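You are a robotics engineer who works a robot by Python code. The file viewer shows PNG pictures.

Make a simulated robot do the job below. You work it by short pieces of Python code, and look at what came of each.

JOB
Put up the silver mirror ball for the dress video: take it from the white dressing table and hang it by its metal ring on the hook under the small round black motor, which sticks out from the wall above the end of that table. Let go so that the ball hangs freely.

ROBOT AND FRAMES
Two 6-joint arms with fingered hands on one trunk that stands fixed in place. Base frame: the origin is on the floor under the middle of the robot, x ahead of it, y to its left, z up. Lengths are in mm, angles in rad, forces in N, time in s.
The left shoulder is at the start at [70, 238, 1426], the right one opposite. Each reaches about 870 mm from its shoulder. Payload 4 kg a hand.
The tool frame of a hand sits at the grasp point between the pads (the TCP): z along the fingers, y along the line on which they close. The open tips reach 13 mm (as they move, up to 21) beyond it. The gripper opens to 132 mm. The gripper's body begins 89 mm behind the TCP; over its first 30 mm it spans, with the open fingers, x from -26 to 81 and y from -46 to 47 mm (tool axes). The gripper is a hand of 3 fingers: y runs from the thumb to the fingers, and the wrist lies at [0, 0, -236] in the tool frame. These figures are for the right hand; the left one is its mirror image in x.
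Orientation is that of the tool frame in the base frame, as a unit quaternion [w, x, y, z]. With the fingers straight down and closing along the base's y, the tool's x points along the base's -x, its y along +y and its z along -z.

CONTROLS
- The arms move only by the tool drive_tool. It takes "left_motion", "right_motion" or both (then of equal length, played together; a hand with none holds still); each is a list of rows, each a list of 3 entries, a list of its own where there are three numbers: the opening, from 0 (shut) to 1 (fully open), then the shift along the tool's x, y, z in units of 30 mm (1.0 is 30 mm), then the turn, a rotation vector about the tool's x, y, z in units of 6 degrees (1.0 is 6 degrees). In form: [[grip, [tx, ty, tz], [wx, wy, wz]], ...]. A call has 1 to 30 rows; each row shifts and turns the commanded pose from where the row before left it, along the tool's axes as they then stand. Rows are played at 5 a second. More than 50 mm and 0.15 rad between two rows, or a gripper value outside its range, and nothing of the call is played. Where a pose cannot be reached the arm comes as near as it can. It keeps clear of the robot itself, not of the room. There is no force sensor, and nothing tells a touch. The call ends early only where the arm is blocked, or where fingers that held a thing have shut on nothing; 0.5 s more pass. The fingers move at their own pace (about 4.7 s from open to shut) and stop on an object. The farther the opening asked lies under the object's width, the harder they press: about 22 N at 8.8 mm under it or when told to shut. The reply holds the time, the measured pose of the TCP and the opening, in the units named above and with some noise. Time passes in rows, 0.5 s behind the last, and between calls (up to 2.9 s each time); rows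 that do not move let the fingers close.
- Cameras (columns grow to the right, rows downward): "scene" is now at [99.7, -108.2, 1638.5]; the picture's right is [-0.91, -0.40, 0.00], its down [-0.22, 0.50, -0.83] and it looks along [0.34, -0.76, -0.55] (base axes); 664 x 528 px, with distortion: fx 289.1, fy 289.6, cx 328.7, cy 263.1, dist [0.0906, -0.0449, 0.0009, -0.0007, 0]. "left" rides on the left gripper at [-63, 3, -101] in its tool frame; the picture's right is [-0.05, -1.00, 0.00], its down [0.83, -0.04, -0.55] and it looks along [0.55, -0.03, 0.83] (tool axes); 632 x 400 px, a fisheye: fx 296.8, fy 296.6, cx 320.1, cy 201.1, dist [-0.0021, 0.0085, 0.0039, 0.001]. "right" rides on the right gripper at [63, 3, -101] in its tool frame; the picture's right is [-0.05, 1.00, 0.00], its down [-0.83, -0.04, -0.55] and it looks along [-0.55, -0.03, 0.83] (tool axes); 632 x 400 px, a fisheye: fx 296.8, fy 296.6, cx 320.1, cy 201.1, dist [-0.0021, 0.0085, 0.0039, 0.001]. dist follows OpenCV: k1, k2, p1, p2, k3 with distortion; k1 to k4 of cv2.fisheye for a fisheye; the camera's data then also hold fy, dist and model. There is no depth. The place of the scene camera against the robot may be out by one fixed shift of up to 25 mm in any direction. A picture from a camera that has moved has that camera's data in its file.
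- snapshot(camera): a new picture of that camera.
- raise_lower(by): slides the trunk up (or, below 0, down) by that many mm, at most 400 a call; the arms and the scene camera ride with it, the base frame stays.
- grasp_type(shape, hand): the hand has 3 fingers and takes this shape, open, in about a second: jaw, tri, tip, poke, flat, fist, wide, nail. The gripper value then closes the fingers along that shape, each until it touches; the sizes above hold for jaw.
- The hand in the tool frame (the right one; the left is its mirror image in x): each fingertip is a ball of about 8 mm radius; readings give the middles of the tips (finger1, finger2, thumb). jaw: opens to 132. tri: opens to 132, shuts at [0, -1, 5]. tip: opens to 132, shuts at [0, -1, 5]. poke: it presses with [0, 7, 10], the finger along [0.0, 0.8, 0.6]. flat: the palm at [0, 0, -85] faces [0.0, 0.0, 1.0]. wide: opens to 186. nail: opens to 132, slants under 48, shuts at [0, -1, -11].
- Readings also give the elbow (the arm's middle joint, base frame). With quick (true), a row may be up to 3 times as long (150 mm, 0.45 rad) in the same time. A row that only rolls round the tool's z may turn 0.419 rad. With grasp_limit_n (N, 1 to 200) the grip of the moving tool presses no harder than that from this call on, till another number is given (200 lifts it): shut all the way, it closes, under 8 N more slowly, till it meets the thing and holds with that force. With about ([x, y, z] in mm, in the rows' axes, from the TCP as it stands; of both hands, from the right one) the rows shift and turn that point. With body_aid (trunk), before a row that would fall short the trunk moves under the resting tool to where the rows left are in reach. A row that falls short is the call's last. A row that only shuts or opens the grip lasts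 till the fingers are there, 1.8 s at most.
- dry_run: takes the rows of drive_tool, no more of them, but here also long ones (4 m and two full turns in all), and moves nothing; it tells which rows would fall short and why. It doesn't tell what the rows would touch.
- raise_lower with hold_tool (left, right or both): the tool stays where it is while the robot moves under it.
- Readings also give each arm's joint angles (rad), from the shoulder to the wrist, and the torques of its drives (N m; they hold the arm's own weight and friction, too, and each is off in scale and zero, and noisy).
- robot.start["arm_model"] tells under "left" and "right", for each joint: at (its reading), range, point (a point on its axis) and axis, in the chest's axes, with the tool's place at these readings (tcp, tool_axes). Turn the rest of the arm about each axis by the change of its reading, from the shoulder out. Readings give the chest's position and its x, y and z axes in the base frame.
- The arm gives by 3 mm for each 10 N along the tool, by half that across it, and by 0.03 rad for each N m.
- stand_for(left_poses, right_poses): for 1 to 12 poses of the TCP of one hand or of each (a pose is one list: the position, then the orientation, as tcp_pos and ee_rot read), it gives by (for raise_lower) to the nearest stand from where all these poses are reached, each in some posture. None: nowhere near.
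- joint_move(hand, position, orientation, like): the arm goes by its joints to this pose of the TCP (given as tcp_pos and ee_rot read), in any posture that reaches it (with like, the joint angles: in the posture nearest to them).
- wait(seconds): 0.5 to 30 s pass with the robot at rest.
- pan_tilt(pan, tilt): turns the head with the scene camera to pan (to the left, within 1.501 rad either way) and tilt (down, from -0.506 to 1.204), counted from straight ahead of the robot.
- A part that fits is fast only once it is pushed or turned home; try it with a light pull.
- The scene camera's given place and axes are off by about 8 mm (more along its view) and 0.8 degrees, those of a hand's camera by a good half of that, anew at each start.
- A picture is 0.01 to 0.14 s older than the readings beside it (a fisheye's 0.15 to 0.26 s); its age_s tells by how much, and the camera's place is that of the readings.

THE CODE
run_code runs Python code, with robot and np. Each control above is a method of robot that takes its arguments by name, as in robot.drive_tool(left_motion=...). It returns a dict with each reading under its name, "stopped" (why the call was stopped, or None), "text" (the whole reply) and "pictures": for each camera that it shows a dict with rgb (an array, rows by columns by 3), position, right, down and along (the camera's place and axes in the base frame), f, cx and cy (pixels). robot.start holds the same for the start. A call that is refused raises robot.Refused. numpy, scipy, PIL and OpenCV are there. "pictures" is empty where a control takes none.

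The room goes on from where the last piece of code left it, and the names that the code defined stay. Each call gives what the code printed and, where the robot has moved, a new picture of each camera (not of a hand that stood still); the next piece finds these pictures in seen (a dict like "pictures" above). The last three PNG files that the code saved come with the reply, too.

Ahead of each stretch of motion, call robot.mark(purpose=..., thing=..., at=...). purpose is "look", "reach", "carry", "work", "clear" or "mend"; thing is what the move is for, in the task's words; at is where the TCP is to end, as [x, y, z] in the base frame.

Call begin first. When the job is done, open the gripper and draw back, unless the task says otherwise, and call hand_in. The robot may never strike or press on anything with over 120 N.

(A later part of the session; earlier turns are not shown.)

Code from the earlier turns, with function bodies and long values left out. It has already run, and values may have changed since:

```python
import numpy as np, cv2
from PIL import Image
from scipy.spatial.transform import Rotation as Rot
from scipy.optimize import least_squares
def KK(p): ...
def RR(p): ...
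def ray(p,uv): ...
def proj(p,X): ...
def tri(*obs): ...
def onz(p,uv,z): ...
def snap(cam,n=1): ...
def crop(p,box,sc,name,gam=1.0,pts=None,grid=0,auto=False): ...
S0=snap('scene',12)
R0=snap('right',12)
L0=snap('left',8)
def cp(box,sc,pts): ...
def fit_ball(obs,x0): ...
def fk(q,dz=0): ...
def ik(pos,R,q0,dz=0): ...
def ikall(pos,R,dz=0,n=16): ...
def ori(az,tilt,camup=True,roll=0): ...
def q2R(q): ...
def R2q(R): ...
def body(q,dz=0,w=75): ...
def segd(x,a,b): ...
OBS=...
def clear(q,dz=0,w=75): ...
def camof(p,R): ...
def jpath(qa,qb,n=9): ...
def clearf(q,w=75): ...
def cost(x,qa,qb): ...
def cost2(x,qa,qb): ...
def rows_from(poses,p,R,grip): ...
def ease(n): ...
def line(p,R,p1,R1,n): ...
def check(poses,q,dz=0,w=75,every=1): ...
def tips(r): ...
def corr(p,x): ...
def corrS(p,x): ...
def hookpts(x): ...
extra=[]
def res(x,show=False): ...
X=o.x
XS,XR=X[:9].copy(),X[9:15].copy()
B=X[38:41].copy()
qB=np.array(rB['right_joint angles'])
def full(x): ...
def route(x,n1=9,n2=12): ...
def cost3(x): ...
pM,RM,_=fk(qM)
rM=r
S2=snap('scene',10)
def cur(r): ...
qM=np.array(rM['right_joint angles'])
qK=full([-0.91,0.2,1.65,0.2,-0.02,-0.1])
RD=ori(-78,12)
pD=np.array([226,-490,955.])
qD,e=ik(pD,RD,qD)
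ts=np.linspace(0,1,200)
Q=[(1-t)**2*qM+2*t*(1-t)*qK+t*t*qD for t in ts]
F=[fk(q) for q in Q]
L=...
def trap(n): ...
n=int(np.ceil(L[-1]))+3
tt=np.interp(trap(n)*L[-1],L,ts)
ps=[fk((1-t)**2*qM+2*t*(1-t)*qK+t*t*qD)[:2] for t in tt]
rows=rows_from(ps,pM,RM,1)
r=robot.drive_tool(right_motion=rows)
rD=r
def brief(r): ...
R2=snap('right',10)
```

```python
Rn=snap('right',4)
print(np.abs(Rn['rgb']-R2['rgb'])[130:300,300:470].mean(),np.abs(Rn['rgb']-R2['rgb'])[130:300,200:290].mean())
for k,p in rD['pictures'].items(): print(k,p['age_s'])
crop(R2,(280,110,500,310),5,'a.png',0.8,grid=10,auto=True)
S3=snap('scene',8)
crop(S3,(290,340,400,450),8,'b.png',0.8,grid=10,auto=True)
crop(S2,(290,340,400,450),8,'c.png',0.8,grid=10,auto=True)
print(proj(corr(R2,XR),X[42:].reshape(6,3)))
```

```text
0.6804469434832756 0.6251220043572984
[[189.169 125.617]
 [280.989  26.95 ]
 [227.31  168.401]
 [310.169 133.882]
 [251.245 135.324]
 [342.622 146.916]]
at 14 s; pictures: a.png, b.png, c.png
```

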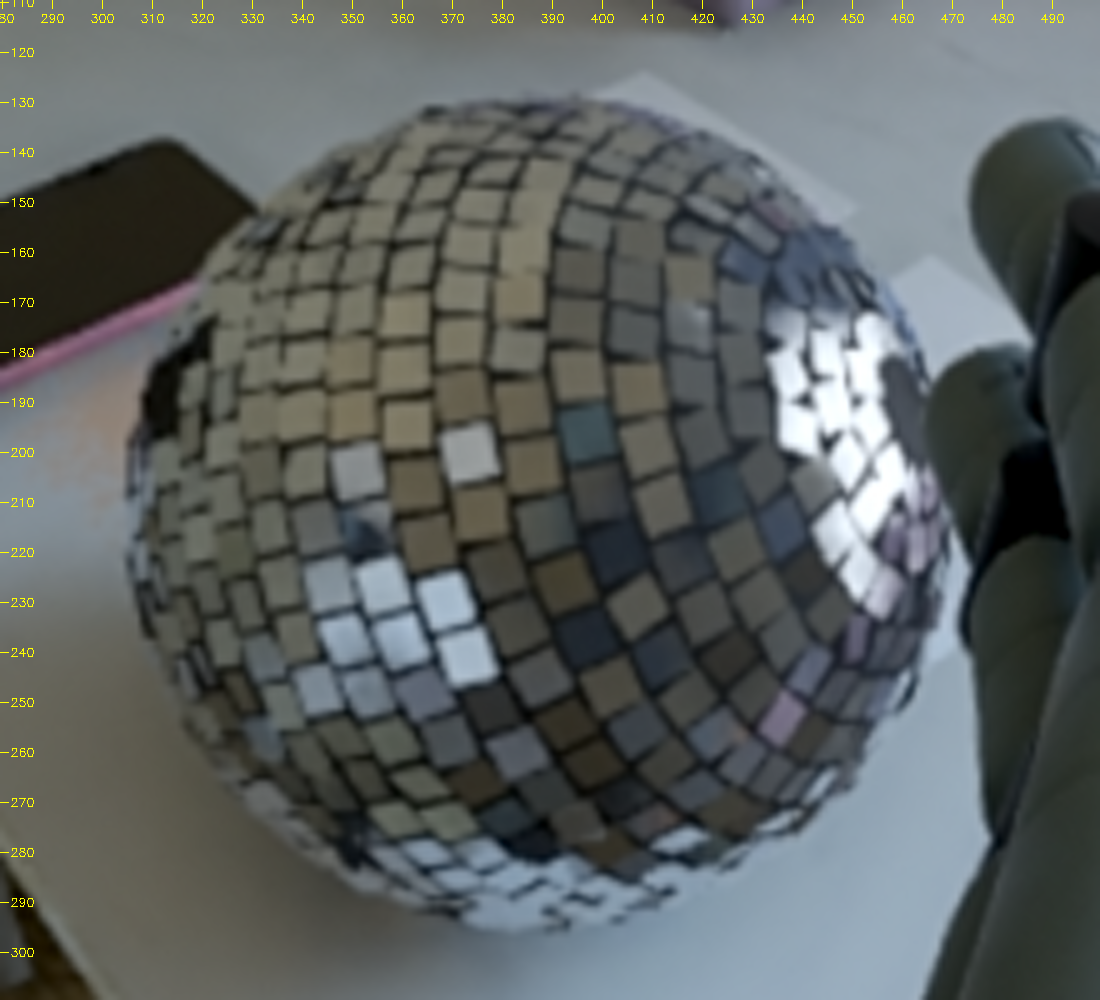

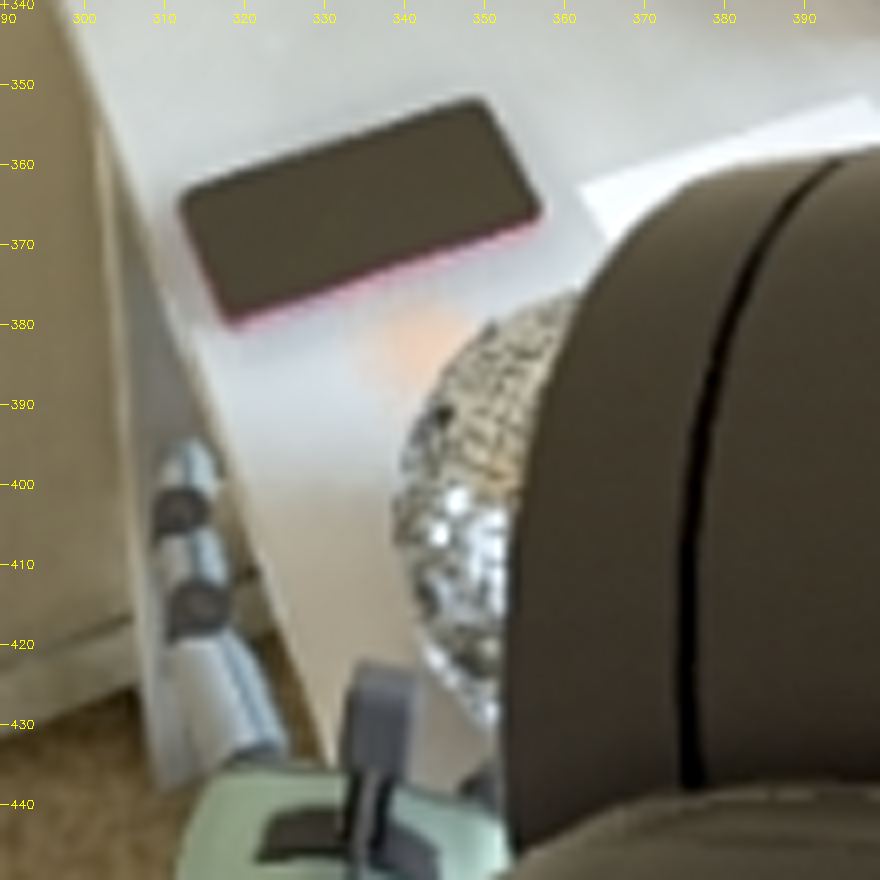

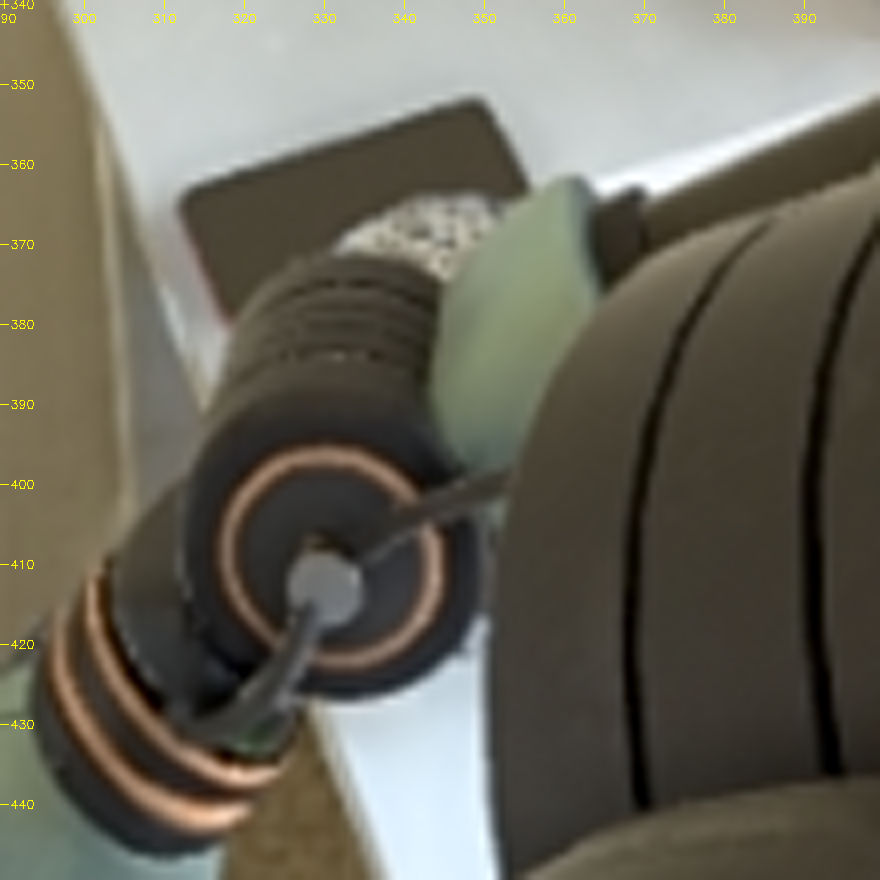

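```python
crop(R2,(180,10,460,210),4,'a.png',0.8,grid=10,auto=True)
crop(R2,(420,150,500,250),11,'b.png',0.6,grid=10)
crop(rM['pictures']['right'],(40,360,150,400),10,'c.png',0.6,grid=10)
```

```text
Traceback (most recent call last):
  File "code23", line 4, in <module>
    crop(rM['pictures']['right'],(40,360,150,400),10,'c.png',0.6,grid=10)
         ~~~~~~~~~~~~~~^^^^^^^^^
KeyError: 'right'
at 14 s; pictures: a.png, b.png
```

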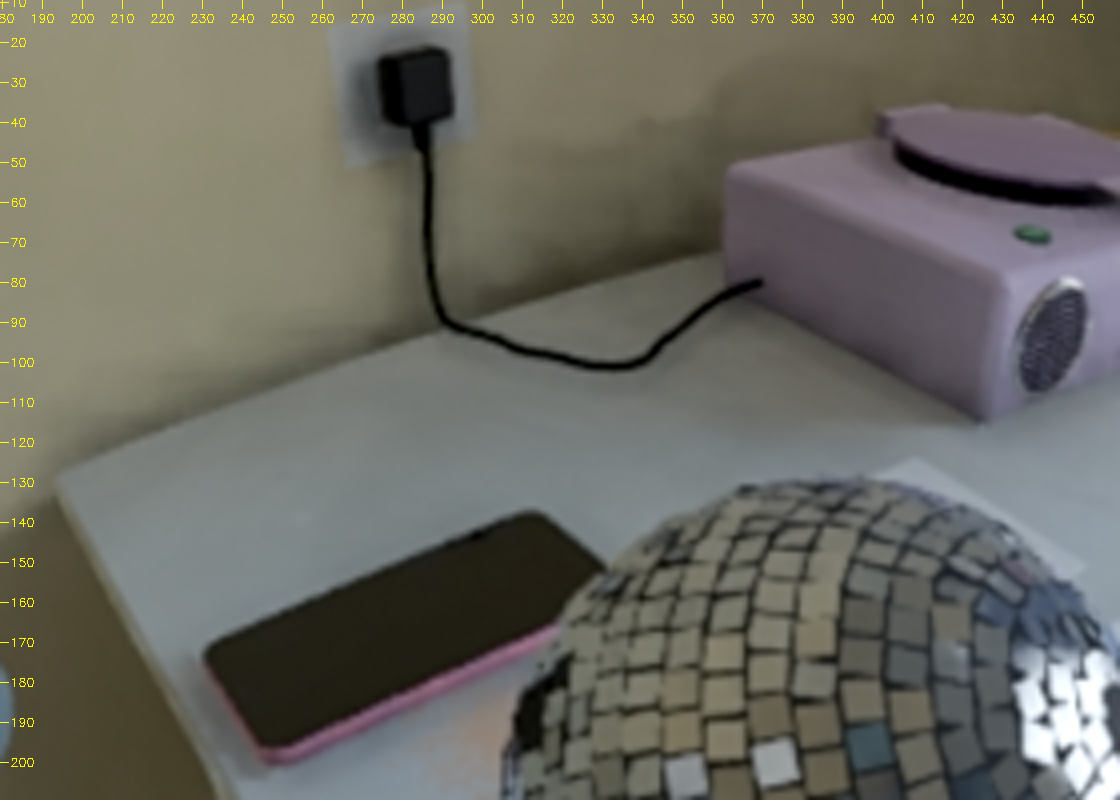

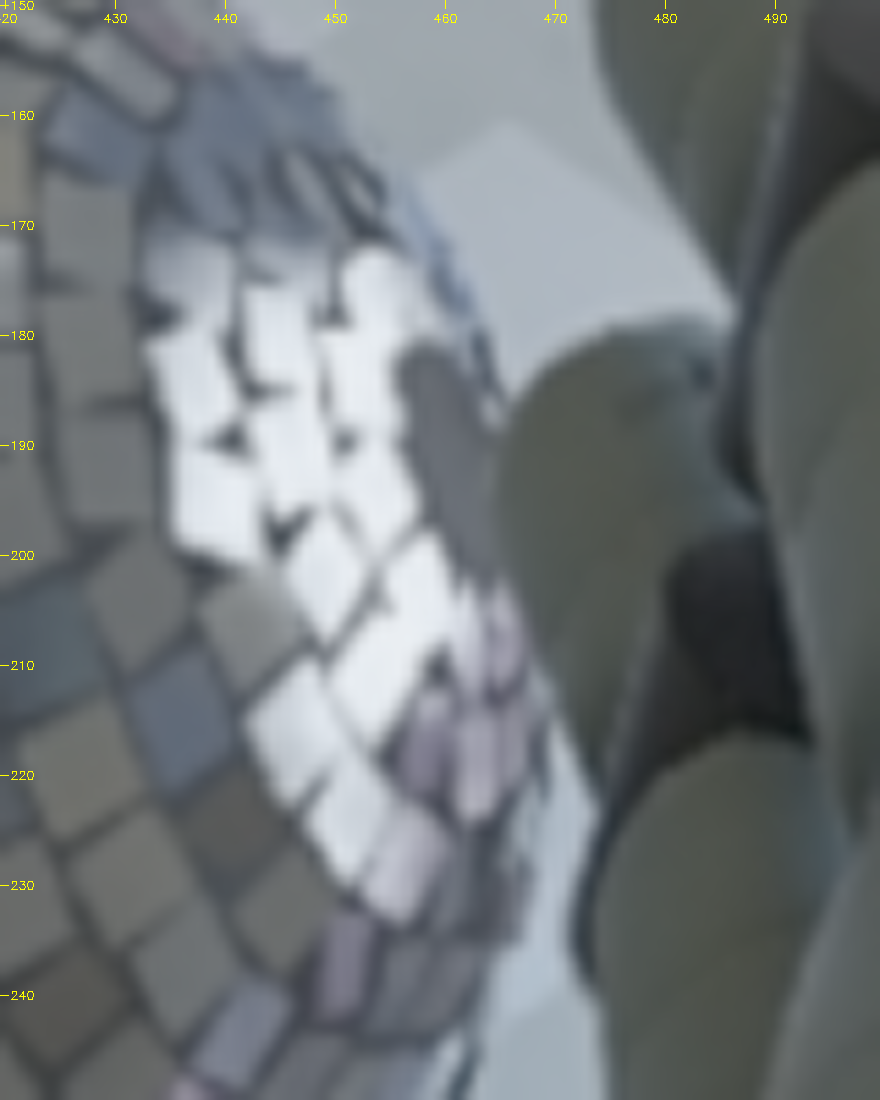

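```python
fR2=cp((180,10),4,[(54,477),(415,86),(203,653),(528,510),(303,520),(917,457)])
silR2=cp((280,110),5,[(540,98),(430,108),(330,168),(255,222),(185,325),(130,450),(127,570),(170,695),(250,815),(350,880),(470,925),(560,930),(680,903),(790,830),(865,755),(918,665),(950,555),(905,325),(845,235),(765,165),(650,110)])
silS3=cp((290,340),8,[(570,292),(490,325),(435,395),(398,490),(397,560),(425,655),(480,725)])
def e0(x):
    c=corr(R2,x[9:15]);F=x[42:60].reshape(6,3)
    return (proj(c,F[:5])-fR2[:5]).ravel()/0.8
def e1(x):
    b=[];cen=np.r_[x[60:62],x[40]]
    for c,pts in((corr(R2,x[9:15]),silR2),(corrS(S3,x[:9]),silS3)):
        v=cen-c['position'];D=np.linalg.norm(v)
        b+=[295*(np.arccos(ray(c,uv)@v/D)-np.arcsin(x[41]/D)) for uv in pts]
    return np.array(b)
extra[:]=[e0,e1]
o=least_squares(res,np.r_[X[:60],190,-580],x_scale='jac');X=o.x;res(X,True)
sd=np.sqrt(np.diag(np.linalg.inv(o.jac.T@o.jac)))
print('S',X[:9],'\nR',X[9:15],'\nhook',np.degrees(X[23]),'\nmotor',X[35:38],'ball',X[38:42],sd[38:42],X[60:]);print(hookpts(X[21:35]));print(X[42:60].reshape(6,3))
XS,XR=X[:9].copy(),X[9:15].copy();HP=hookpts(X[21:35]);B0=X[38:41].copy();B=np.r_[X[60:62],X[40]];rb=X[41]
def onball(c,uv,B,rb):
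    d=ray(c,uv);v=B-c['position'];t=v@d;t-=np.sqrt(max(0,rb**2-(v@v-t*t)));n=c['position']+t*d-B;return n/np.linalg.norm(n)
c2=corr(R2,XR);print('pole',onball(c2,(460.5,191.5),B,rb-0.7))
lat=[[(578,150),(556,245),(548,330),(556,420),(572,505),(590,570),(612,630),(640,685),(675,745),(705,790),(745,835)],
[(412,165),(360,235),(335,300),(325,400),(333,490),(355,570),(375,650),(402,720),(445,790),(485,845)],
[(722,240),(718,320),(730,410),(745,490),(785,565),(815,610),(850,655)]]
N=[np.array([onball(c2,uv,B,rb-0.5) for uv in cp((280,110),5,l)]) for l in lat]
A=np.vstack([n-n.mean(0) for n in N]);ax=np.linalg.svd(A)[2][-1];print(ax,[ (n@ax).round(3) for n in N])
```

```text
prior [-0.1  0.2  0.3 -0.5  0.6 -0.7  0.3 -0.  -0.5 -0.   1.6 -0.2  0.3 -1.3 -0.5 -0.3 -0.1  0.4  0.  -1.  -0.4]
tipR [-0.4 -0.   0.1  0.5 -0.6  1.6 -1.7 -0.5 -1.1 -0.1 -0.6  1. ]
tipS [ 0.7  0.4 -0.1  0.   0.2 -1.1 -0.1  0.6 -0.9  0.6 -1.  -0.9]
feat [-0.2  0.3  0.2  0.5  0.3 -1.2  0.3  0.1 -0.3  0.8  0.6 -0.4 -0.5 -0.3 -0.  -0.5 -0.5  0.1 -0.2 -0.   0.2 -0.4 -0.9 -0.3 -0.   0.1 -0.4  0.4 -0.2 -0.3 -1.
 -0.2  0.4  0.5 -0.   0.4]
flat [ 0.2  0.2 -0.3 -0.4]
hook [-0.   0.   0.1 -0.1  0.2  0.3  0.1  0.  -0.1 -0.1  0.9  0.1 -0.   0.   0.2 -0.2  0.7  0.6  0.5 -0.1 -0.3 -0.3  0.1  0.3]
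motor [ 0.6  0.4  0.4 -0.1  0.2  0.3 -0.3  0.5  0.5 -1.3 -1.3 -0.9  1.6  1.1  1.3 -0.2 -0.3  0.5 -0.3 -0.1 -0.1  0. ]
ball [ 0.8  0.8  0.5 -0.3 -0.2 -0.   0.2  0.6  0.6  0.6  0.9  0.   0.4  0.6  0.1 -0.6 -0.5  0.3  0.1  0.4  0.3  0.7  0.2 -0.2 -0.3  0.1 -0.1  0.1 -0.   0.2 -0.3]
e0 [-0.5  0.5  0.1 -0.1  0.1 -0.5  0.7  0.3 -0.6  0.1]
e1 [ 0.3  1.2 -1.8 -1.  -2.1  0.5  0.9 -0.2  0.8 -0.4  0.6  0.6  0.2 -1.7 -1.1 -0.5  0.5 -0.   0.2  0.4  0.9  0.2 -0.  -0.7  0.   0.3  0.8  0.7]
S [-0.567  0.899  2.62  -0.005  0.006 -0.007  2.598 -0.367 -5.234] 
R [-0.111  4.675 -0.696  0.002 -0.008 -0.003] 
hook -45.975007073015895 
motor [  42.978 1551.08  1610.164] ball [ 248.851 -603.975  834.764   74.234] [1.267 1.235 1.535 0.537] [ 190.238 -587.651]
[[ 428.211 -582.206 1498.841]
 [ 433.822 -588.01  1488.294]
 [ 448.346 -603.038 1481.298]
 [ 459.399 -614.473 1489.65 ]
 [ 460.739 -615.859 1515.173]
 [ 447.676 -602.345 1529.068]]
[[ 562.006 -817.31   761.355]
 [ 406.247 -982.887  900.866]
 [ 410.315 -688.554  771.933]
 [ 310.747 -788.42   772.387]
 [ 412.632 -788.63   761.084]
 [ 255.317 -771.796  761.371]]
pole [-0.727  0.198  0.658]
[ 0.753 -0.21  -0.623] [array([-0.579, -0.606, -0.606, -0.61 , -0.613, -0.615, -0.617, -0.621, -0.62 , -0.609, -0.572]), array([-0.282, -0.237, -0.216, -0.211, -0.216, -0.231, -0.225, -0.221, -0.228, -0.221]), array([-0.824, -0.832, -0.839, -0.838, -0.856, -0.865, -0.866])]
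at 14 s; pictures: none, as the robot has not moved
```

```python
L1=snap('left',12)
crop(L1,(570,100,632,170),12,'a.png',0.8,grid=10,auto=True)
crop(L0,(570,100,632,170),12,'b.png',0.8,grid=10,auto=True)
Rn=snap('right',30)
a=Rn['rgb'][172:212,448:480];a=np.clip((a-35)/(85-35),0,1)*255
Image.fromarray(cv2.resize(a,None,fx=20,fy=20,interpolation=cv2.INTER_CUBIC).clip(0,255).astype(np.uint8)).save('c.png')
print(onz(corrS(S3,XS),(342,383),761),onz(c2,(301,195),761))
print(tri((corrS(S0,XS),(349,375)),(corr(R0,XR),(261,15.5))))
print([robot.snapshot(camera='right')['pictures']['right']['age_s'] for i in range(4)])
```

```text
[ 291.27  -670.663  761.   ] [ 299.385 -669.12   761.   ]
(array([ 248.929, -600.608,  917.369]), [array([ 0.1, -0. ]), array([0. , 0.1])])
[0.184, 0.184, 0.184, 0.184]
at 14 s; pictures: a.png, b.png, c.png
```

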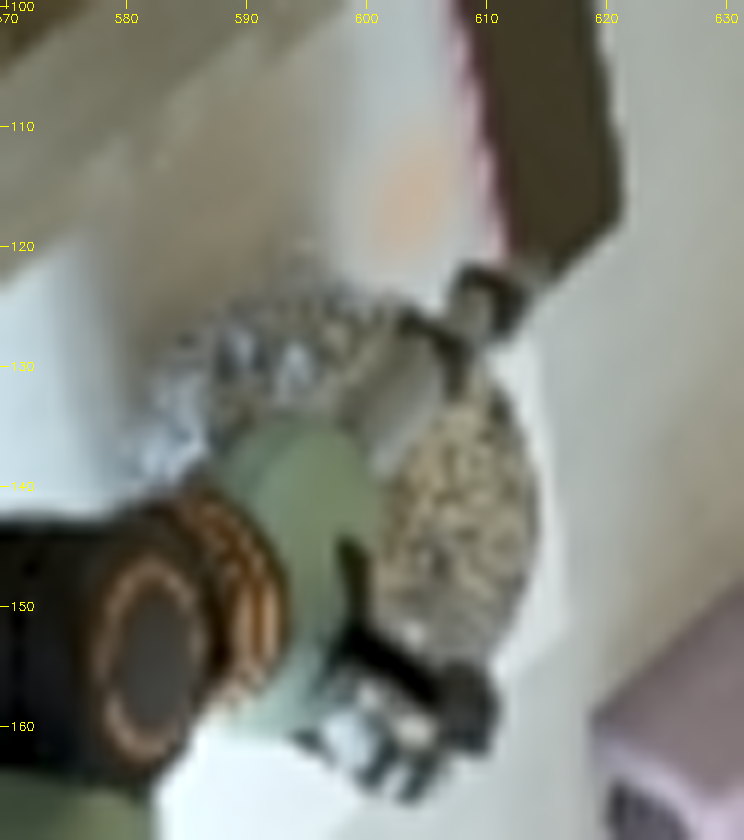

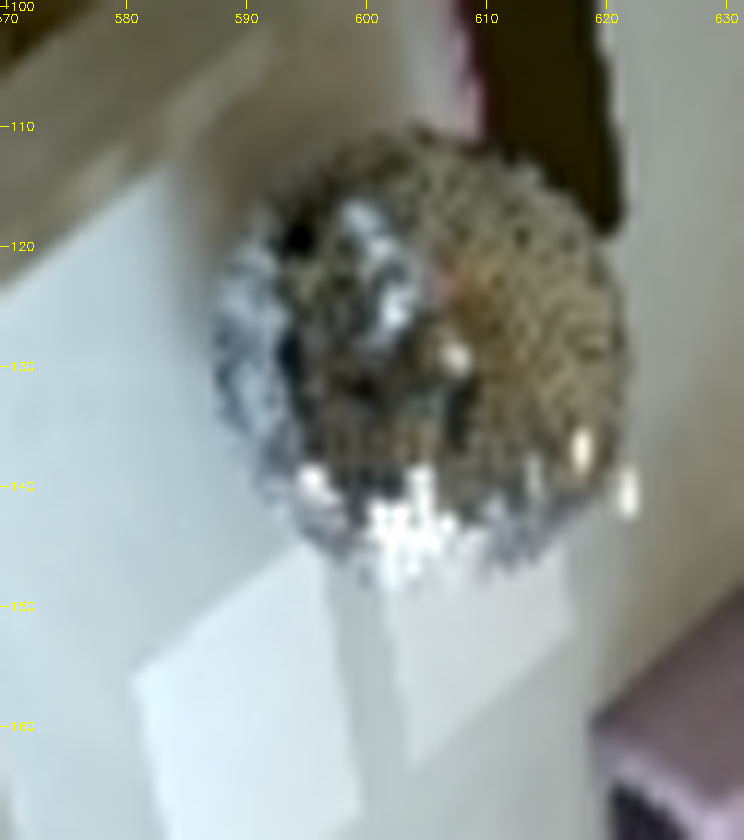

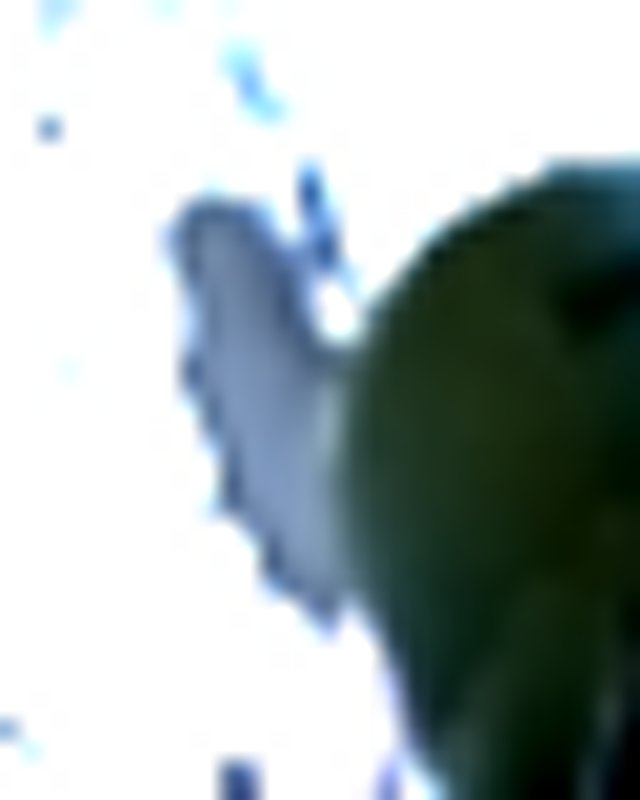

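```python
a_=-onball(c2,(460.5,191.5),B,rb-0.7)
def gori(a,phi,sign=1):
    h=np.cross([0,0,1.],a);h/=np.linalg.norm(h);n=np.cross(h,a)
    if n[2]>0:n=-n
    z=np.cos(np.radians(phi))*n-np.sin(np.radians(phi))*h;x=sign*a
    return np.array([x,np.cross(z,x),z]).T
OBS['ball']=(B.tolist(),(B+[0,0,.1]).tolist(),75)
qD=np.array(rD['right_joint angles'])
for phi in (0,20,40,55):
    for sg in (1,-1):
        R=gori(a_,phi,sg)
        for back in (25,120):
            print(phi,sg,back,R[:,2].round(2),[q.round(2).tolist() for q in ikall(B-back*R[:,2],R,n=10)])
for az in (-95,-85,-78):
    R=ori(az,0)
    for d in (0,50):
        q,e=ik(np.array([448-d*.707,-602+d*.707,1400])-25*R[:,2],R,[0.3,0.7,0,2.1,2.3,1.8,-0.6]);print(az,d,q,round(e,1),clear(q))
```

```text
0 1 25 [-0.63  0.17 -0.75] [[0.27, 0.71, 0.0, 0.56, -2.61, 1.74, -1.94], [0.27, 0.71, 0.0, 0.56, 0.53, -1.74, 1.2]]
0 1 120 [-0.63  0.17 -0.75] [[0.45, 0.75, 0.0, 0.56, -2.7, 1.9, -1.96], [0.45, 0.75, 0.0, 0.56, 0.44, -1.9, 1.18]]
0 -1 25 [-0.63  0.17 -0.75] [[0.27, 0.71, 0.0, 0.56, -2.61, 1.74, 1.2], [0.27, 0.71, 0.0, 0.56, 0.53, -1.74, -1.94]]
0 -1 120 [-0.63  0.17 -0.75] [[0.45, 0.75, 0.0, 0.56, -2.7, 1.9, 1.18], [0.45, 0.75, 0.0, 0.56, 0.44, -1.9, -1.96]]
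20 1 25 [-0.69 -0.17 -0.71] [[0.06, 0.63, 0.0, 0.97, 0.26, -1.81, 1.37]]
20 1 120 [-0.69 -0.17 -0.71] []
20 -1 25 [-0.69 -0.17 -0.71] [[0.06, 0.63, 0.0, 0.97, 0.26, -1.81, -1.77]]
20 -1 120 [-0.69 -0.17 -0.71] []
40 1 25 [-0.65 -0.49 -0.58] [[-0.01, 0.47, 0.0, 1.1, -0.17, -1.81, 1.41]]
40 1 120 [-0.65 -0.49 -0.58] []
40 -1 25 [-0.65 -0.49 -0.58] [[-0.01, 0.47, 0.0, 1.1, -0.17, -1.81, -1.73]]
40 -1 120 [-0.65 -0.49 -0.58] []
55 1 25 [-0.58 -0.69 -0.43] [[-0.05, 0.35, 0.0, 1.08, -0.52, -1.75, 1.44], [-0.05, 0.35, 0.0, 1.08, 2.62, 1.75, -1.7]]
55 1 120 [-0.58 -0.69 -0.43] [[0.02, 0.23, 0.0, 1.22, -0.67, -1.94, 1.34], [0.02, 0.23, 0.0, 1.22, 2.47, 1.94, -1.8]]
55 -1 25 [-0.58 -0.69 -0.43] [[-0.05, 0.35, 0.0, 1.08, -0.52, -1.75, -1.7], [-0.05, 0.35, 0.0, 1.08, 2.62, 1.75, 1.44]]
55 -1 120 [-0.58 -0.69 -0.43] [[0.02, 0.23, 0.0, 1.22, -0.67, -1.94, -1.8], [0.02, 0.23, 0.0, 1.22, 2.47, 1.94, 1.34]]
-95 0 [ 0.509  0.447  0.     1.915  1.929  1.777 -0.834] 0.0 {'motor': 96, 'hook': 75, 'form': 57, 'trunk': 58, 'ball': 275}
-95 50 [ 0.439  0.37   0.     2.083  1.825  1.801 -0.936] 0.0 {'motor': 125, 'hook': 76, 'form': 47, 'trunk': 58, 'ball': 269}
-85 0 [ 0.388  0.583  0.     2.089  2.157  1.788 -0.817] 0.0 {'motor': 96, 'hook': 75, 'form': 80, 'trunk': 58, 'ball': 255}
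-85 50 [ 0.329  0.496  0.     2.25   2.042  1.823 -0.926] 0.0 {'motor': 129, 'hook': 81, 'form': 76, 'trunk': 58, 'ball': 248}
-78 0 [ 0.286  0.754  0.     2.197  2.372  1.83  -0.722] 0.0 {'motor': 96, 'hook': 75, 'form': 102, 'trunk': 58, 'ball': 258}
-78 50 [ 0.235  0.674  0.     2.356  2.257  1.892 -0.833] 0.0 {'motor': 131, 'hook': 84, 'form': 101, 'trunk': 58, 'ball': 246}
at 14 s; pictures: none, as the robot has not moved
```

```python
def tipsof(p,R,w=74.5,zt=5): return p+np.array([[12,w,zt],[-12,w,zt],[0,-w,zt]])@R.T
RP=gori(a_,58);pP=B-105*RP[:,2]+15*a_
ps=line(pD,RD,pP,RP,20);q=qD
for i,(p,R) in enumerate(ps):
    q,e=ik(p,R,q);c=camof(p,R);T=tipsof(p,R)
    v=B-c['position'];vis=[]
    for L in (78,90,115):
        d=B+L*a_-c['position'];d/=np.linalg.norm(d);vis.append(int(np.linalg.norm(np.cross(v,d))))
    print(i,p.round(),q.round(2),round(e,1),c['position'].round(),proj(c,[B+78*a_,B+115*a_]).round().tolist(),vis,int(np.linalg.norm(T-B,axis=1).min()-83),int(T[:,2].min()-769),clear(q)['form'])
```

```text
0 [ 227. -490.  953.] [-0.66  0.1   0.    1.83  1.81  1.32  0.32] 0.0 [ 208. -408. 1039.] [[324.0, 229.0], [303.0, 233.0]] [53, 60, 72] 56 174 215
1 [ 228. -491.  951.] [-0.65  0.11  0.    1.85  1.85  1.33  0.24] 0.0 [ 214. -411. 1039.] [[318.0, 223.0], [296.0, 226.0]] [54, 61, 73] 56 174 213
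2 [ 229. -492.  948.] [-0.65  0.13  0.    1.86  1.9   1.33  0.15] 0.0 [ 221. -414. 1038.] [[309.0, 215.0], [286.0, 217.0]] [55, 62, 75] 57 165 210
3 [ 230. -493.  944.] [-0.64  0.14  0.    1.87  1.97  1.35  0.03] 0.0 [ 231. -417. 1037.] [[299.0, 205.0], [276.0, 205.0]] [56, 63, 77] 57 155 206
4 [ 232. -494.  939.] [-0.62  0.16  0.    1.89  2.05  1.37 -0.11] 0.0 [ 242. -421. 1034.] [[289.0, 193.0], [265.0, 191.0]] [58, 65, 79] 57 143 201
5 [ 234. -496.  934.] [-0.6   0.18  0.    1.89  2.13  1.41 -0.25] 0.0 [ 254. -425. 1030.] [[280.0, 179.0], [254.0, 174.0]] [60, 68, 82] 57 130 194
6 [ 236. -497.  929.] [-0.57  0.2   0.    1.89  2.21  1.45 -0.4 ] 0.0 [ 267. -430. 1023.] [[271.0, 163.0], [245.0, 156.0]] [62, 70, 85] 57 118 185
7 [ 238. -499.  923.] [-0.53  0.22  0.    1.87  2.28  1.51 -0.55] 0.0 [ 281. -434. 1015.] [[265.0, 146.0], [237.0, 136.0]] [64, 73, 88] 56 105 175
8 [ 241. -500.  917.] [-0.49  0.24  0.    1.85  2.35  1.56 -0.7 ] 0.0 [ 295. -439. 1004.] [[260.0, 129.0], [232.0, 115.0]] [67, 75, 92] 55 93 165
9 [ 243. -502.  911.] [-0.43  0.25  0.    1.81  2.41  1.62 -0.85] 0.0 [ 309. -442.  992.] [[258.0, 112.0], [230.0, 93.0]] [69, 78, 95] 53 82 153
10 [ 245. -504.  905.] [-0.38  0.26  0.    1.75  2.45  1.67 -0.99] 0.0 [ 321. -446.  978.] [[258.0, 95.0], [231.0, 72.0]] [71, 80, 98] 51 73 142
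11 [ 248. -505.  899.] [-0.32  0.26  0.    1.69  2.48  1.72 -1.13] 0.0 [ 332. -449.  963.] [[261.0, 80.0], [235.0, 51.0]] [73, 83, 101] 49 65 131
12 [ 250. -507.  893.] [-0.26  0.26  0.    1.61  2.49  1.76 -1.25] 0.0 [ 342. -451.  947.] [[267.0, 66.0], [242.0, 33.0]] [74, 85, 104] 47 59 121
13 [ 252. -509.  888.] [-0.2   0.25  0.    1.53  2.49  1.8  -1.37] 0.0 [ 349. -453.  931.] [[274.0, 54.0], [251.0, 16.0]] [76, 86, 107] 45 54 112
14 [ 254. -510.  883.] [-0.14  0.25  0.    1.44  2.48  1.82 -1.47] 0.0 [ 355. -454.  916.] [[282.0, 45.0], [263.0, 3.0]] [76, 87, 108] 44 51 104
15 [ 256. -511.  878.] [-0.09  0.24  0.    1.35  2.47  1.83 -1.56] 0.0 [ 359. -455.  902.] [[290.0, 39.0], [275.0, -7.0]] [77, 88, 110] 43 49 98
16 [ 257. -512.  874.] [-0.04  0.23  0.    1.27  2.46  1.84 -1.63] 0.0 [ 362. -456.  890.] [[298.0, 34.0], [287.0, -15.0]] [77, 89, 111] 42 48 93
17 [ 258. -513.  871.] [ 0.    0.22  0.    1.19  2.44  1.85 -1.68] 0.0 [ 364. -456.  880.] [[305.0, 31.0], [297.0, -20.0]] [77, 89, 112] 42 48 89
18 [ 259. -514.  868.] [ 0.03  0.22  0.    1.13  2.43  1.85 -1.72] 0.0 [ 365. -456.  872.] [[311.0, 30.0], [306.0, -23.0]] [77, 89, 113] 41 48 87
19 [ 260. -514.  867.] [ 0.06  0.22  0.    1.09  2.43  1.85 -1.75] 0.0 [ 365. -456.  867.] [[314.0, 29.0], [311.0, -24.0]] [77, 89, 113] 41 48 85
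at 14 s; pictures: none, as the robot has not moved
```

```python
pV,RV=ps[11]
ps=line(pD,RD,pV,RV,17);rows=rows_from(ps,pD,RD,1)
d=robot.dry_run(right_motion=rows)['text'];print(d);assert 'every row' in d
robot.mark(purpose='reach',thing='silver mirror ball',at=pV.tolist())
r=robot.drive_tool(right_motion=rows);rV=r;brief(r)
R3=snap('right',10)
def circ(c,B,rb,n=60):
    v=B-c['position'];D=np.linalg.norm(v);v=v/D;u=np.cross(v,[0.1,0.2,1]);u/=np.linalg.norm(u);w=np.cross(v,u);al=np.arcsin(rb/D)
    return proj(c,[c['position']+100*(np.cos(al)*v+np.sin(al)*(np.cos(t)*u+np.sin(t)*w)) for t in np.linspace(0,6.283,n)])
crop(R3,(170,0,470,260),4,'a.png',0.8,grid=10,auto=True,pts=circ(corr(R3,XR),B,rb))
```

```text
every row is in reach
right fingertips at the last pose, as now bent (base frame): [[239.0, -551.0, 958.0], [217.0, -543.0, 956.0], [265.0, -471.0, 834.0]]
stopped None
clock: 17.5
right_tcp_pos: [247.4, -506.2, 899.7]
right_ee_rot: [0.47, 0.865, -0.17, -0.052]
right_width: 132.2
right_shape: jaw
right_fingertips: [[11.8, 73.5, 5.4], [-11.9, 74.2, 5.0], [-0.1, -74.8, 3.4]]
right_joint angles: [-0.314, 0.262, 0.0, 1.684, 2.475, 1.723, -1.127]
right_joint torques: [4.0, 4.49, 1.09, 6.29, -0.69, 0.23, 0.01]
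right_elbow: [3.8, -323.1, 1125.9]
right joints allow a turn about the tool's z of: [4.014, -1.745]
trunk travel left (down, up): [-872.0, 68.0]
chest position: [1.3, -0.2, 1425.9]
chest axes: [[1.0, 0.0, -0.001], [0.0, 1.0, -0.0005], [0.001, 0.0005, 1.0]]
head pan, tilt: [-1.155, 0.583]
at 17 s; pictures: scene, right, a.png
```

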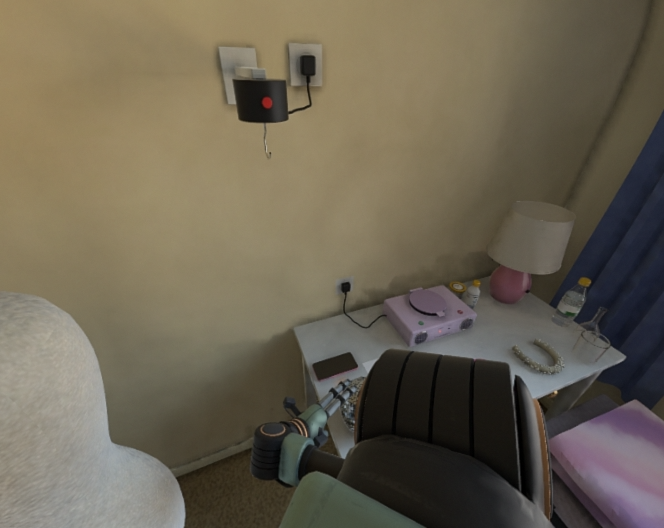

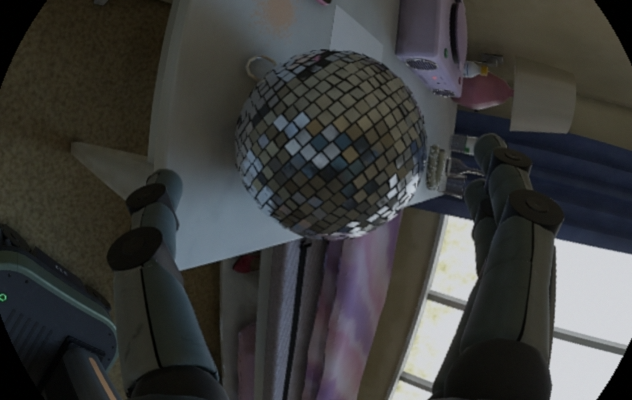

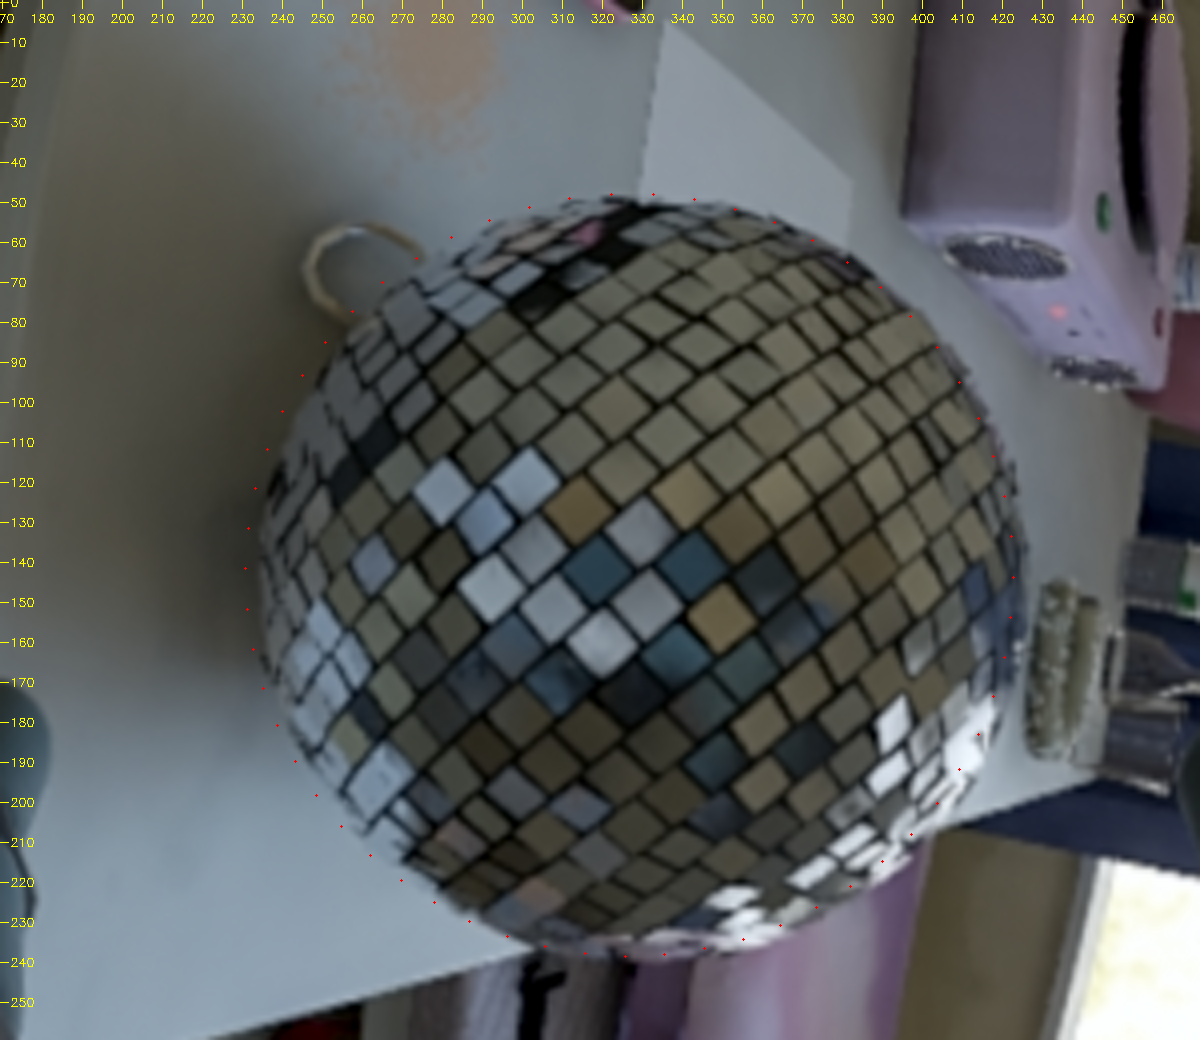

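```python
R3=snap('right',25)
crop(R3,(235,45,295,95),18,'a.png',0.9,grid=5,auto=True)
crop(R3,(225,40,435,250),5,'b.png',0.7,grid=10,auto=True)
```

```text
at 17 s; pictures: a.png, b.png
```

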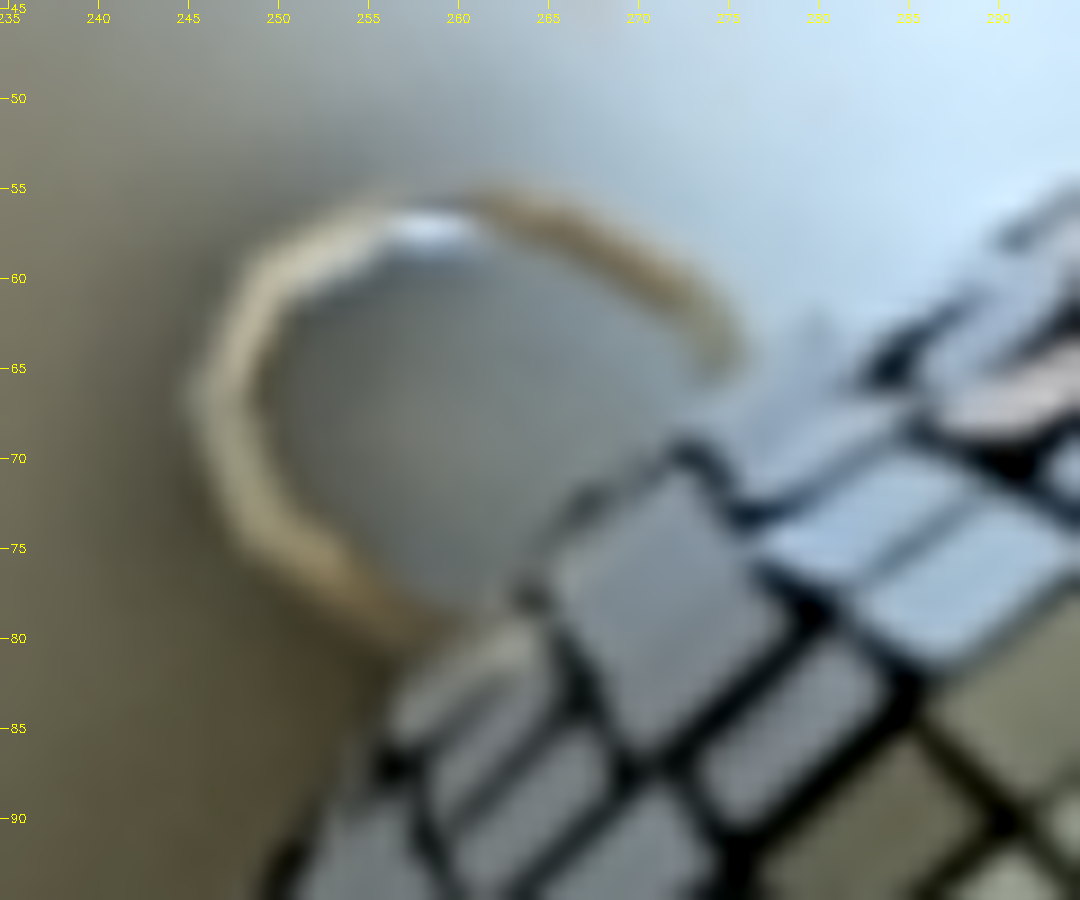

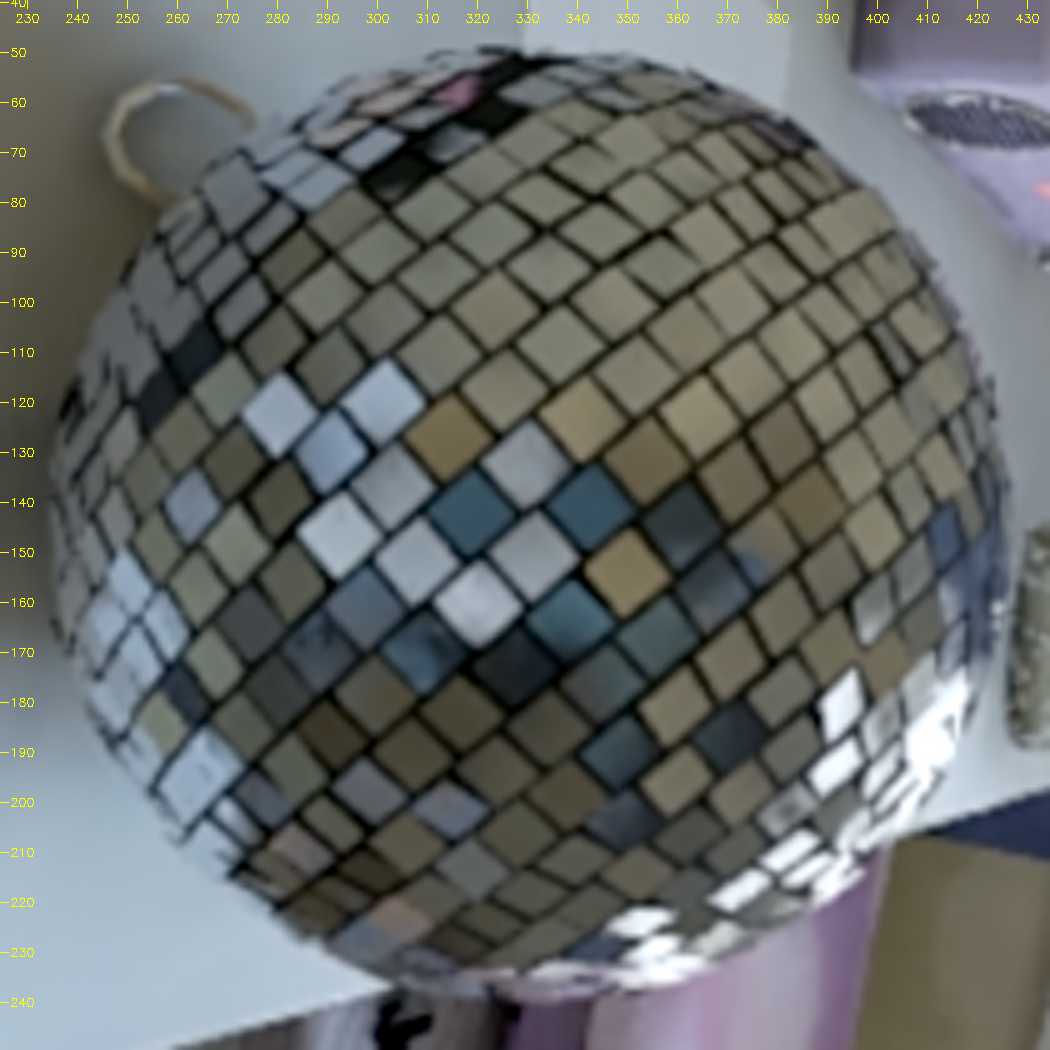

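```python
silR3=cp((225,40),5,[(500,48),(400,68),(310,108),(200,185),(120,290),(62,400),(47,500),(58,620),(100,735),(175,840),(290,932),(400,980),(560,1000),(680,980),(810,915),(920,805),(985,680),(1008,520),(988,385),(935,265),(870,185),(790,120),(690,70),(600,52)])
ringpx=cp((235,45),18,[(410,635),(335,590),(255,528),(225,410),(240,345),(275,280),(350,235),(430,222),(545,222),(610,255),(680,292),(722,355)])
def e2(x):
    c=corr(R3,x[9:15]);v=np.r_[x[60:62],x[40]]-c['position'];D=np.linalg.norm(v)
    return np.array([295*(np.arccos(ray(c,uv)@v/D)-np.arcsin(x[41]/D)) for uv in silR3])
extra[:]=[e0,e1,e2]
o=least_squares(res,X,x_scale='jac');X=o.x;res(X,True)
print('S',X[:9],'\nR',X[9:15],'\nhook',np.degrees(X[23]),'ball',X[38:42],X[60:]);print(hookpts(X[21:35]));print(X[42:60].reshape(6,3)[:,2])
XS,XR=X[:9].copy(),X[9:15].copy();HP=hookpts(X[21:35]);B=np.r_[X[60:62],X[40]];rb=X[41]
c2,c3=corr(R2,XR),corr(R3,XR)
a0=-onball(c2,(460.5,191.5),B,rb-0.9);print(a0)
def dirv(az,el): return np.array([np.cos(az)*np.cos(el),np.sin(az)*np.cos(el),np.sin(el)])
def ringpts(B,a,n,L,Rr,k=120):
    t=np.linspace(0,2*np.pi,k)[:,None];return B+L*a+Rr*(np.cos(t)*a+np.sin(t)*np.cross(n,a))
def rr(x):
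    a=dirv(*x[:2]);n=gori(a,x[2])[:,2];uv=proj(c3,ringpts(B,a,n,x[3],x[4],400));cen=uv.mean(0);out=[]
    for p in ringpx:
        d=np.linalg.norm(uv-p,axis=1);i=d[:-1].argmin();tg=uv[i+1]-uv[i];tg/=np.linalg.norm(tg);w=p-uv[i];out.append((tg[0]*w[1]-tg[1]*w[0])/0.35)
    return np.r_[out,(a-a0)/0.02]
for ph in (-30,0,30,60,90):
    o=least_squares(rr,[np.arctan2(a0[1],a0[0]),np.arcsin(a0[2]),ph,90,14],diff_step=1e-4,x_scale=[.02,.02,5,2,1]);print(o.x,dirv(*o.x[:2]),o.cost,np.sqrt(np.diag(np.linalg.pinv(o.jac.T@o.jac))), ringpts(B,dirv(*o.x[:2]),gori(dirv(*o.x[:2]),o.x[2])[:,2],*o.x[3:])[:,2].min())
```

```text
prior [-0.1  0.1  0.4 -0.6  0.7 -0.8  0.4 -0.2 -0.5 -0.6  1.5 -0.1  0.7 -0.6 -1.3 -0.2 -0.1  0.4 -0.1 -0.9 -0.2]
tipR [ 0.4  0.7  0.8  1.2 -0.1  1.8 -0.9  0.3 -0.4  0.6 -0.1  1.2]
tipS [ 0.3  0.3 -0.5 -0.1  0.1 -1.1 -0.4  0.5 -1.2  0.5 -1.  -1.1]
feat [-0.6  0.6  0.1  0.8  0.3 -0.9  0.3  0.4 -0.4  1.1  0.6 -0.1 -0.5 -0.6  0.1 -0.7 -0.2  0.   0.1 -0.   0.5 -0.6 -0.6 -0.4 -0.1  0.4 -0.7  0.4 -0.2 -0.  -1.1
 -0.2  0.3  0.6 -0.   0.3]
flat [-0.   0.1 -0.3  0.1]
hook [ 0.   0.1  0.1  0.   0.2  0.3  0.2  0.1 -0.  -0.   1.1  0.2  0.   0.2  0.3 -0.1  0.8  0.8  0.6  0.1 -0.1 -0.1  0.2  0.5]
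motor [ 0.7  0.5  0.4 -0.2  0.4  0.4 -0.3  0.4  0.4 -1.5 -1.5 -1.2  1.7  1.3  1.6 -0.1 -0.3  0.6 -0.2 -0.  -0.3 -0.1]
ball [ 0.8  0.8  0.6 -0.1 -0.   0.2  0.5  0.9  0.9  0.9  0.8  0.3  0.6  0.7  0.1 -0.6 -0.6  0.1 -0.   0.3  0.3  0.8  0.7 -0.  -0.1  0.3  0.   0.2  0.1  0.3 -0.1]
e0 [-0.9  0.3  0.   0.   0.2 -0.6  0.8  0.4 -0.7 -0.1]
e1 [-0.1  0.9 -2.1 -1.2 -2.1  0.7  1.1  0.1  1.3  0.1  1.1  1.   0.6 -1.4 -0.9 -0.5  0.4 -0.3 -0.1 -0.   0.5  0.1 -0.1 -0.9 -0.1  0.2  0.7  0.8]
e2 [ 0.2 -0.5 -1.3 -1.1 -1.5  0.8  0.7  0.3 -0.1 -0.7 -1.  -0.8 -0.2  0.3  0.3  0.1  0.2 -0.4 -0.1  0.5  0.6  0.8  1.1  0.2]
S [-0.643  0.68   3.421 -0.006  0.007 -0.008  3.522 -1.66  -5.187] 
R [-1.733  4.373 -0.448  0.004 -0.004 -0.008] 
hook -46.25677860957758 ball [ 248.367 -603.925  837.688   73.529] [ 190.944 -587.083]
[[ 427.374 -581.161 1498.386]
 [ 433.009 -587.048 1487.844]
 [ 447.706 -602.404 1480.68 ]
 [ 458.988 -614.193 1488.841]
 [ 460.441 -615.711 1514.289]
 [ 447.283 -601.962 1528.24 ]]
[763.985 902.493 774.276 774.762 764.057 764.274]
[ 0.726 -0.203 -0.657]
[-0.264 -0.714 18.028 84.931 12.173] [ 0.73  -0.197 -0.655] 2.950989947095555 [0.018 0.012 3.152 0.773 0.346] 773.6169284178794
[-0.267 -0.716 18.508 85.079 12.152] [ 0.728 -0.199 -0.656] 2.967891201846656 [0.006 0.004 3.096 0.434 0.359] 773.3506994697349
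[-0.264 -0.714 18.131 84.942 12.162] [ 0.73  -0.197 -0.655] 2.952049359066876 [0.017 0.012 2.873 0.704 0.339] 773.6050418846679
[-0.264 -0.714 18.028 84.931 12.173] [ 0.73  -0.197 -0.655] 2.950989947165038 [0.018 0.012 3.152 0.773 0.346] 773.6169123711165
[-0.265 -0.714 18.043 84.957 12.178] [ 0.729 -0.198 -0.655] 2.954511419773718 [0.015 0.011 3.344 0.692 0.346] 773.552300052924
at 17 s; pictures: none, as the robot has not moved
```

```python
a_=dirv(-0.264,-0.714);n_=gori(a_,18)[:,2];Lr,Rr=85.,12.2
robot.mark(purpose='reach',thing='silver mirror ball',at=pV.tolist())
r=robot.grasp_type(shape='wide',hand='right');rW=r;brief(r)
R4=snap('right',10)
crop(R4,(0,0,632,400),2,'a.png',0.7,grid=20,pts=np.r_[circ(corr(R4,XR),B,rb),proj(corr(R4,XR),tips(rW)),proj(corr(R4,XR),ringpts(B,a_,n_,Lr,Rr,12))])
def gor(phi,beta,rho):
    return gori(a_,phi)@Rot.from_euler('y',beta,degrees=True).as_matrix()@Rot.from_euler('z',rho,degrees=True).as_matrix()
print('now',RV.T@a_)
qV=np.array(rW['right_joint angles'])
for phi,beta,rho in((58,8,40),(55,8,38),(58,12,38),(52,10,40)):
    R=gor(phi,beta,rho);p=B-24*R[:,2];q,e=ik(p,R,qV);c=corr(camof(p,R),XR)
    print(R.T@a_,R[:,2],q,e,tipsof(p,R,88,-3)[:,2]-772,proj(c,[B+85*a_,B+97*a_]).round().tolist(),np.degrees(Rot.from_matrix(RV.T@R).magnitude()))
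```

```text
stopped None
clock: 18.4
right_tcp_pos: [247.3, -506.1, 899.7]
right_ee_rot: [0.47, 0.865, -0.171, -0.05]
right_width: 183.3
right_shape: wide
right_fingertips: [[11.8, 100.5, -10.8], [-11.6, 100.6, -10.9], [0.7, -101.7, -16.9]]
right_joint angles: [-0.314, 0.262, 0.0, 1.684, 2.473, 1.723, -1.126]
right_joint torques: [3.05, 4.76, 1.15, 6.33, -0.58, 0.33, 0.06]
right_elbow: [3.8, -323.1, 1125.9]
trunk travel left (down, up): [-872.0, 68.0]
chest position: [1.2, -0.1, 1425.9]
chest axes: [[1.0, 0.0, -0.0009], [0.0, 1.0, -0.0005], [0.0009, 0.0005, 1.0]]
head pan, tilt: [-1.155, 0.583]
now [ 0.703 -0.623  0.342]
[ 0.759 -0.637  0.139] [-0.449 -0.748 -0.488] [-0.204  0.367  0.     1.303  2.62   1.689 -1.012] 7.211744065864368e-13 [155.086 156.096   2.122] [[203.0, 35.0], [187.0, 20.0]] 12.66242601005901
[ 0.78  -0.61   0.139] [-0.469 -0.713 -0.52 ] [-0.199  0.393  0.     1.316  2.695  1.708 -1.049] 2.0296360435356653e-13 [153.546 155.522   4.944] [[207.0, 30.0], [192.0, 15.0]] 13.956391097208913
[ 0.771 -0.602  0.208] [-0.392 -0.753 -0.528] [-0.27   0.389  0.     1.393  2.657  1.654 -1.043] 1.7905860846257372e-13 [154.043 155.112   5.304] [[212.0, 31.0], [198.0, 16.0]] 9.250616264937113
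[ 0.754 -0.633  0.174] [-0.459 -0.68  -0.572] [-0.227  0.433  0.     1.371  2.792  1.708 -1.007] 7.005268809624471e-13 [152.594 153.778   9.074] [[205.0, 35.0], [191.0, 20.0]] 13.998108353697935
at 18 s; pictures: scene, right, a.png
```

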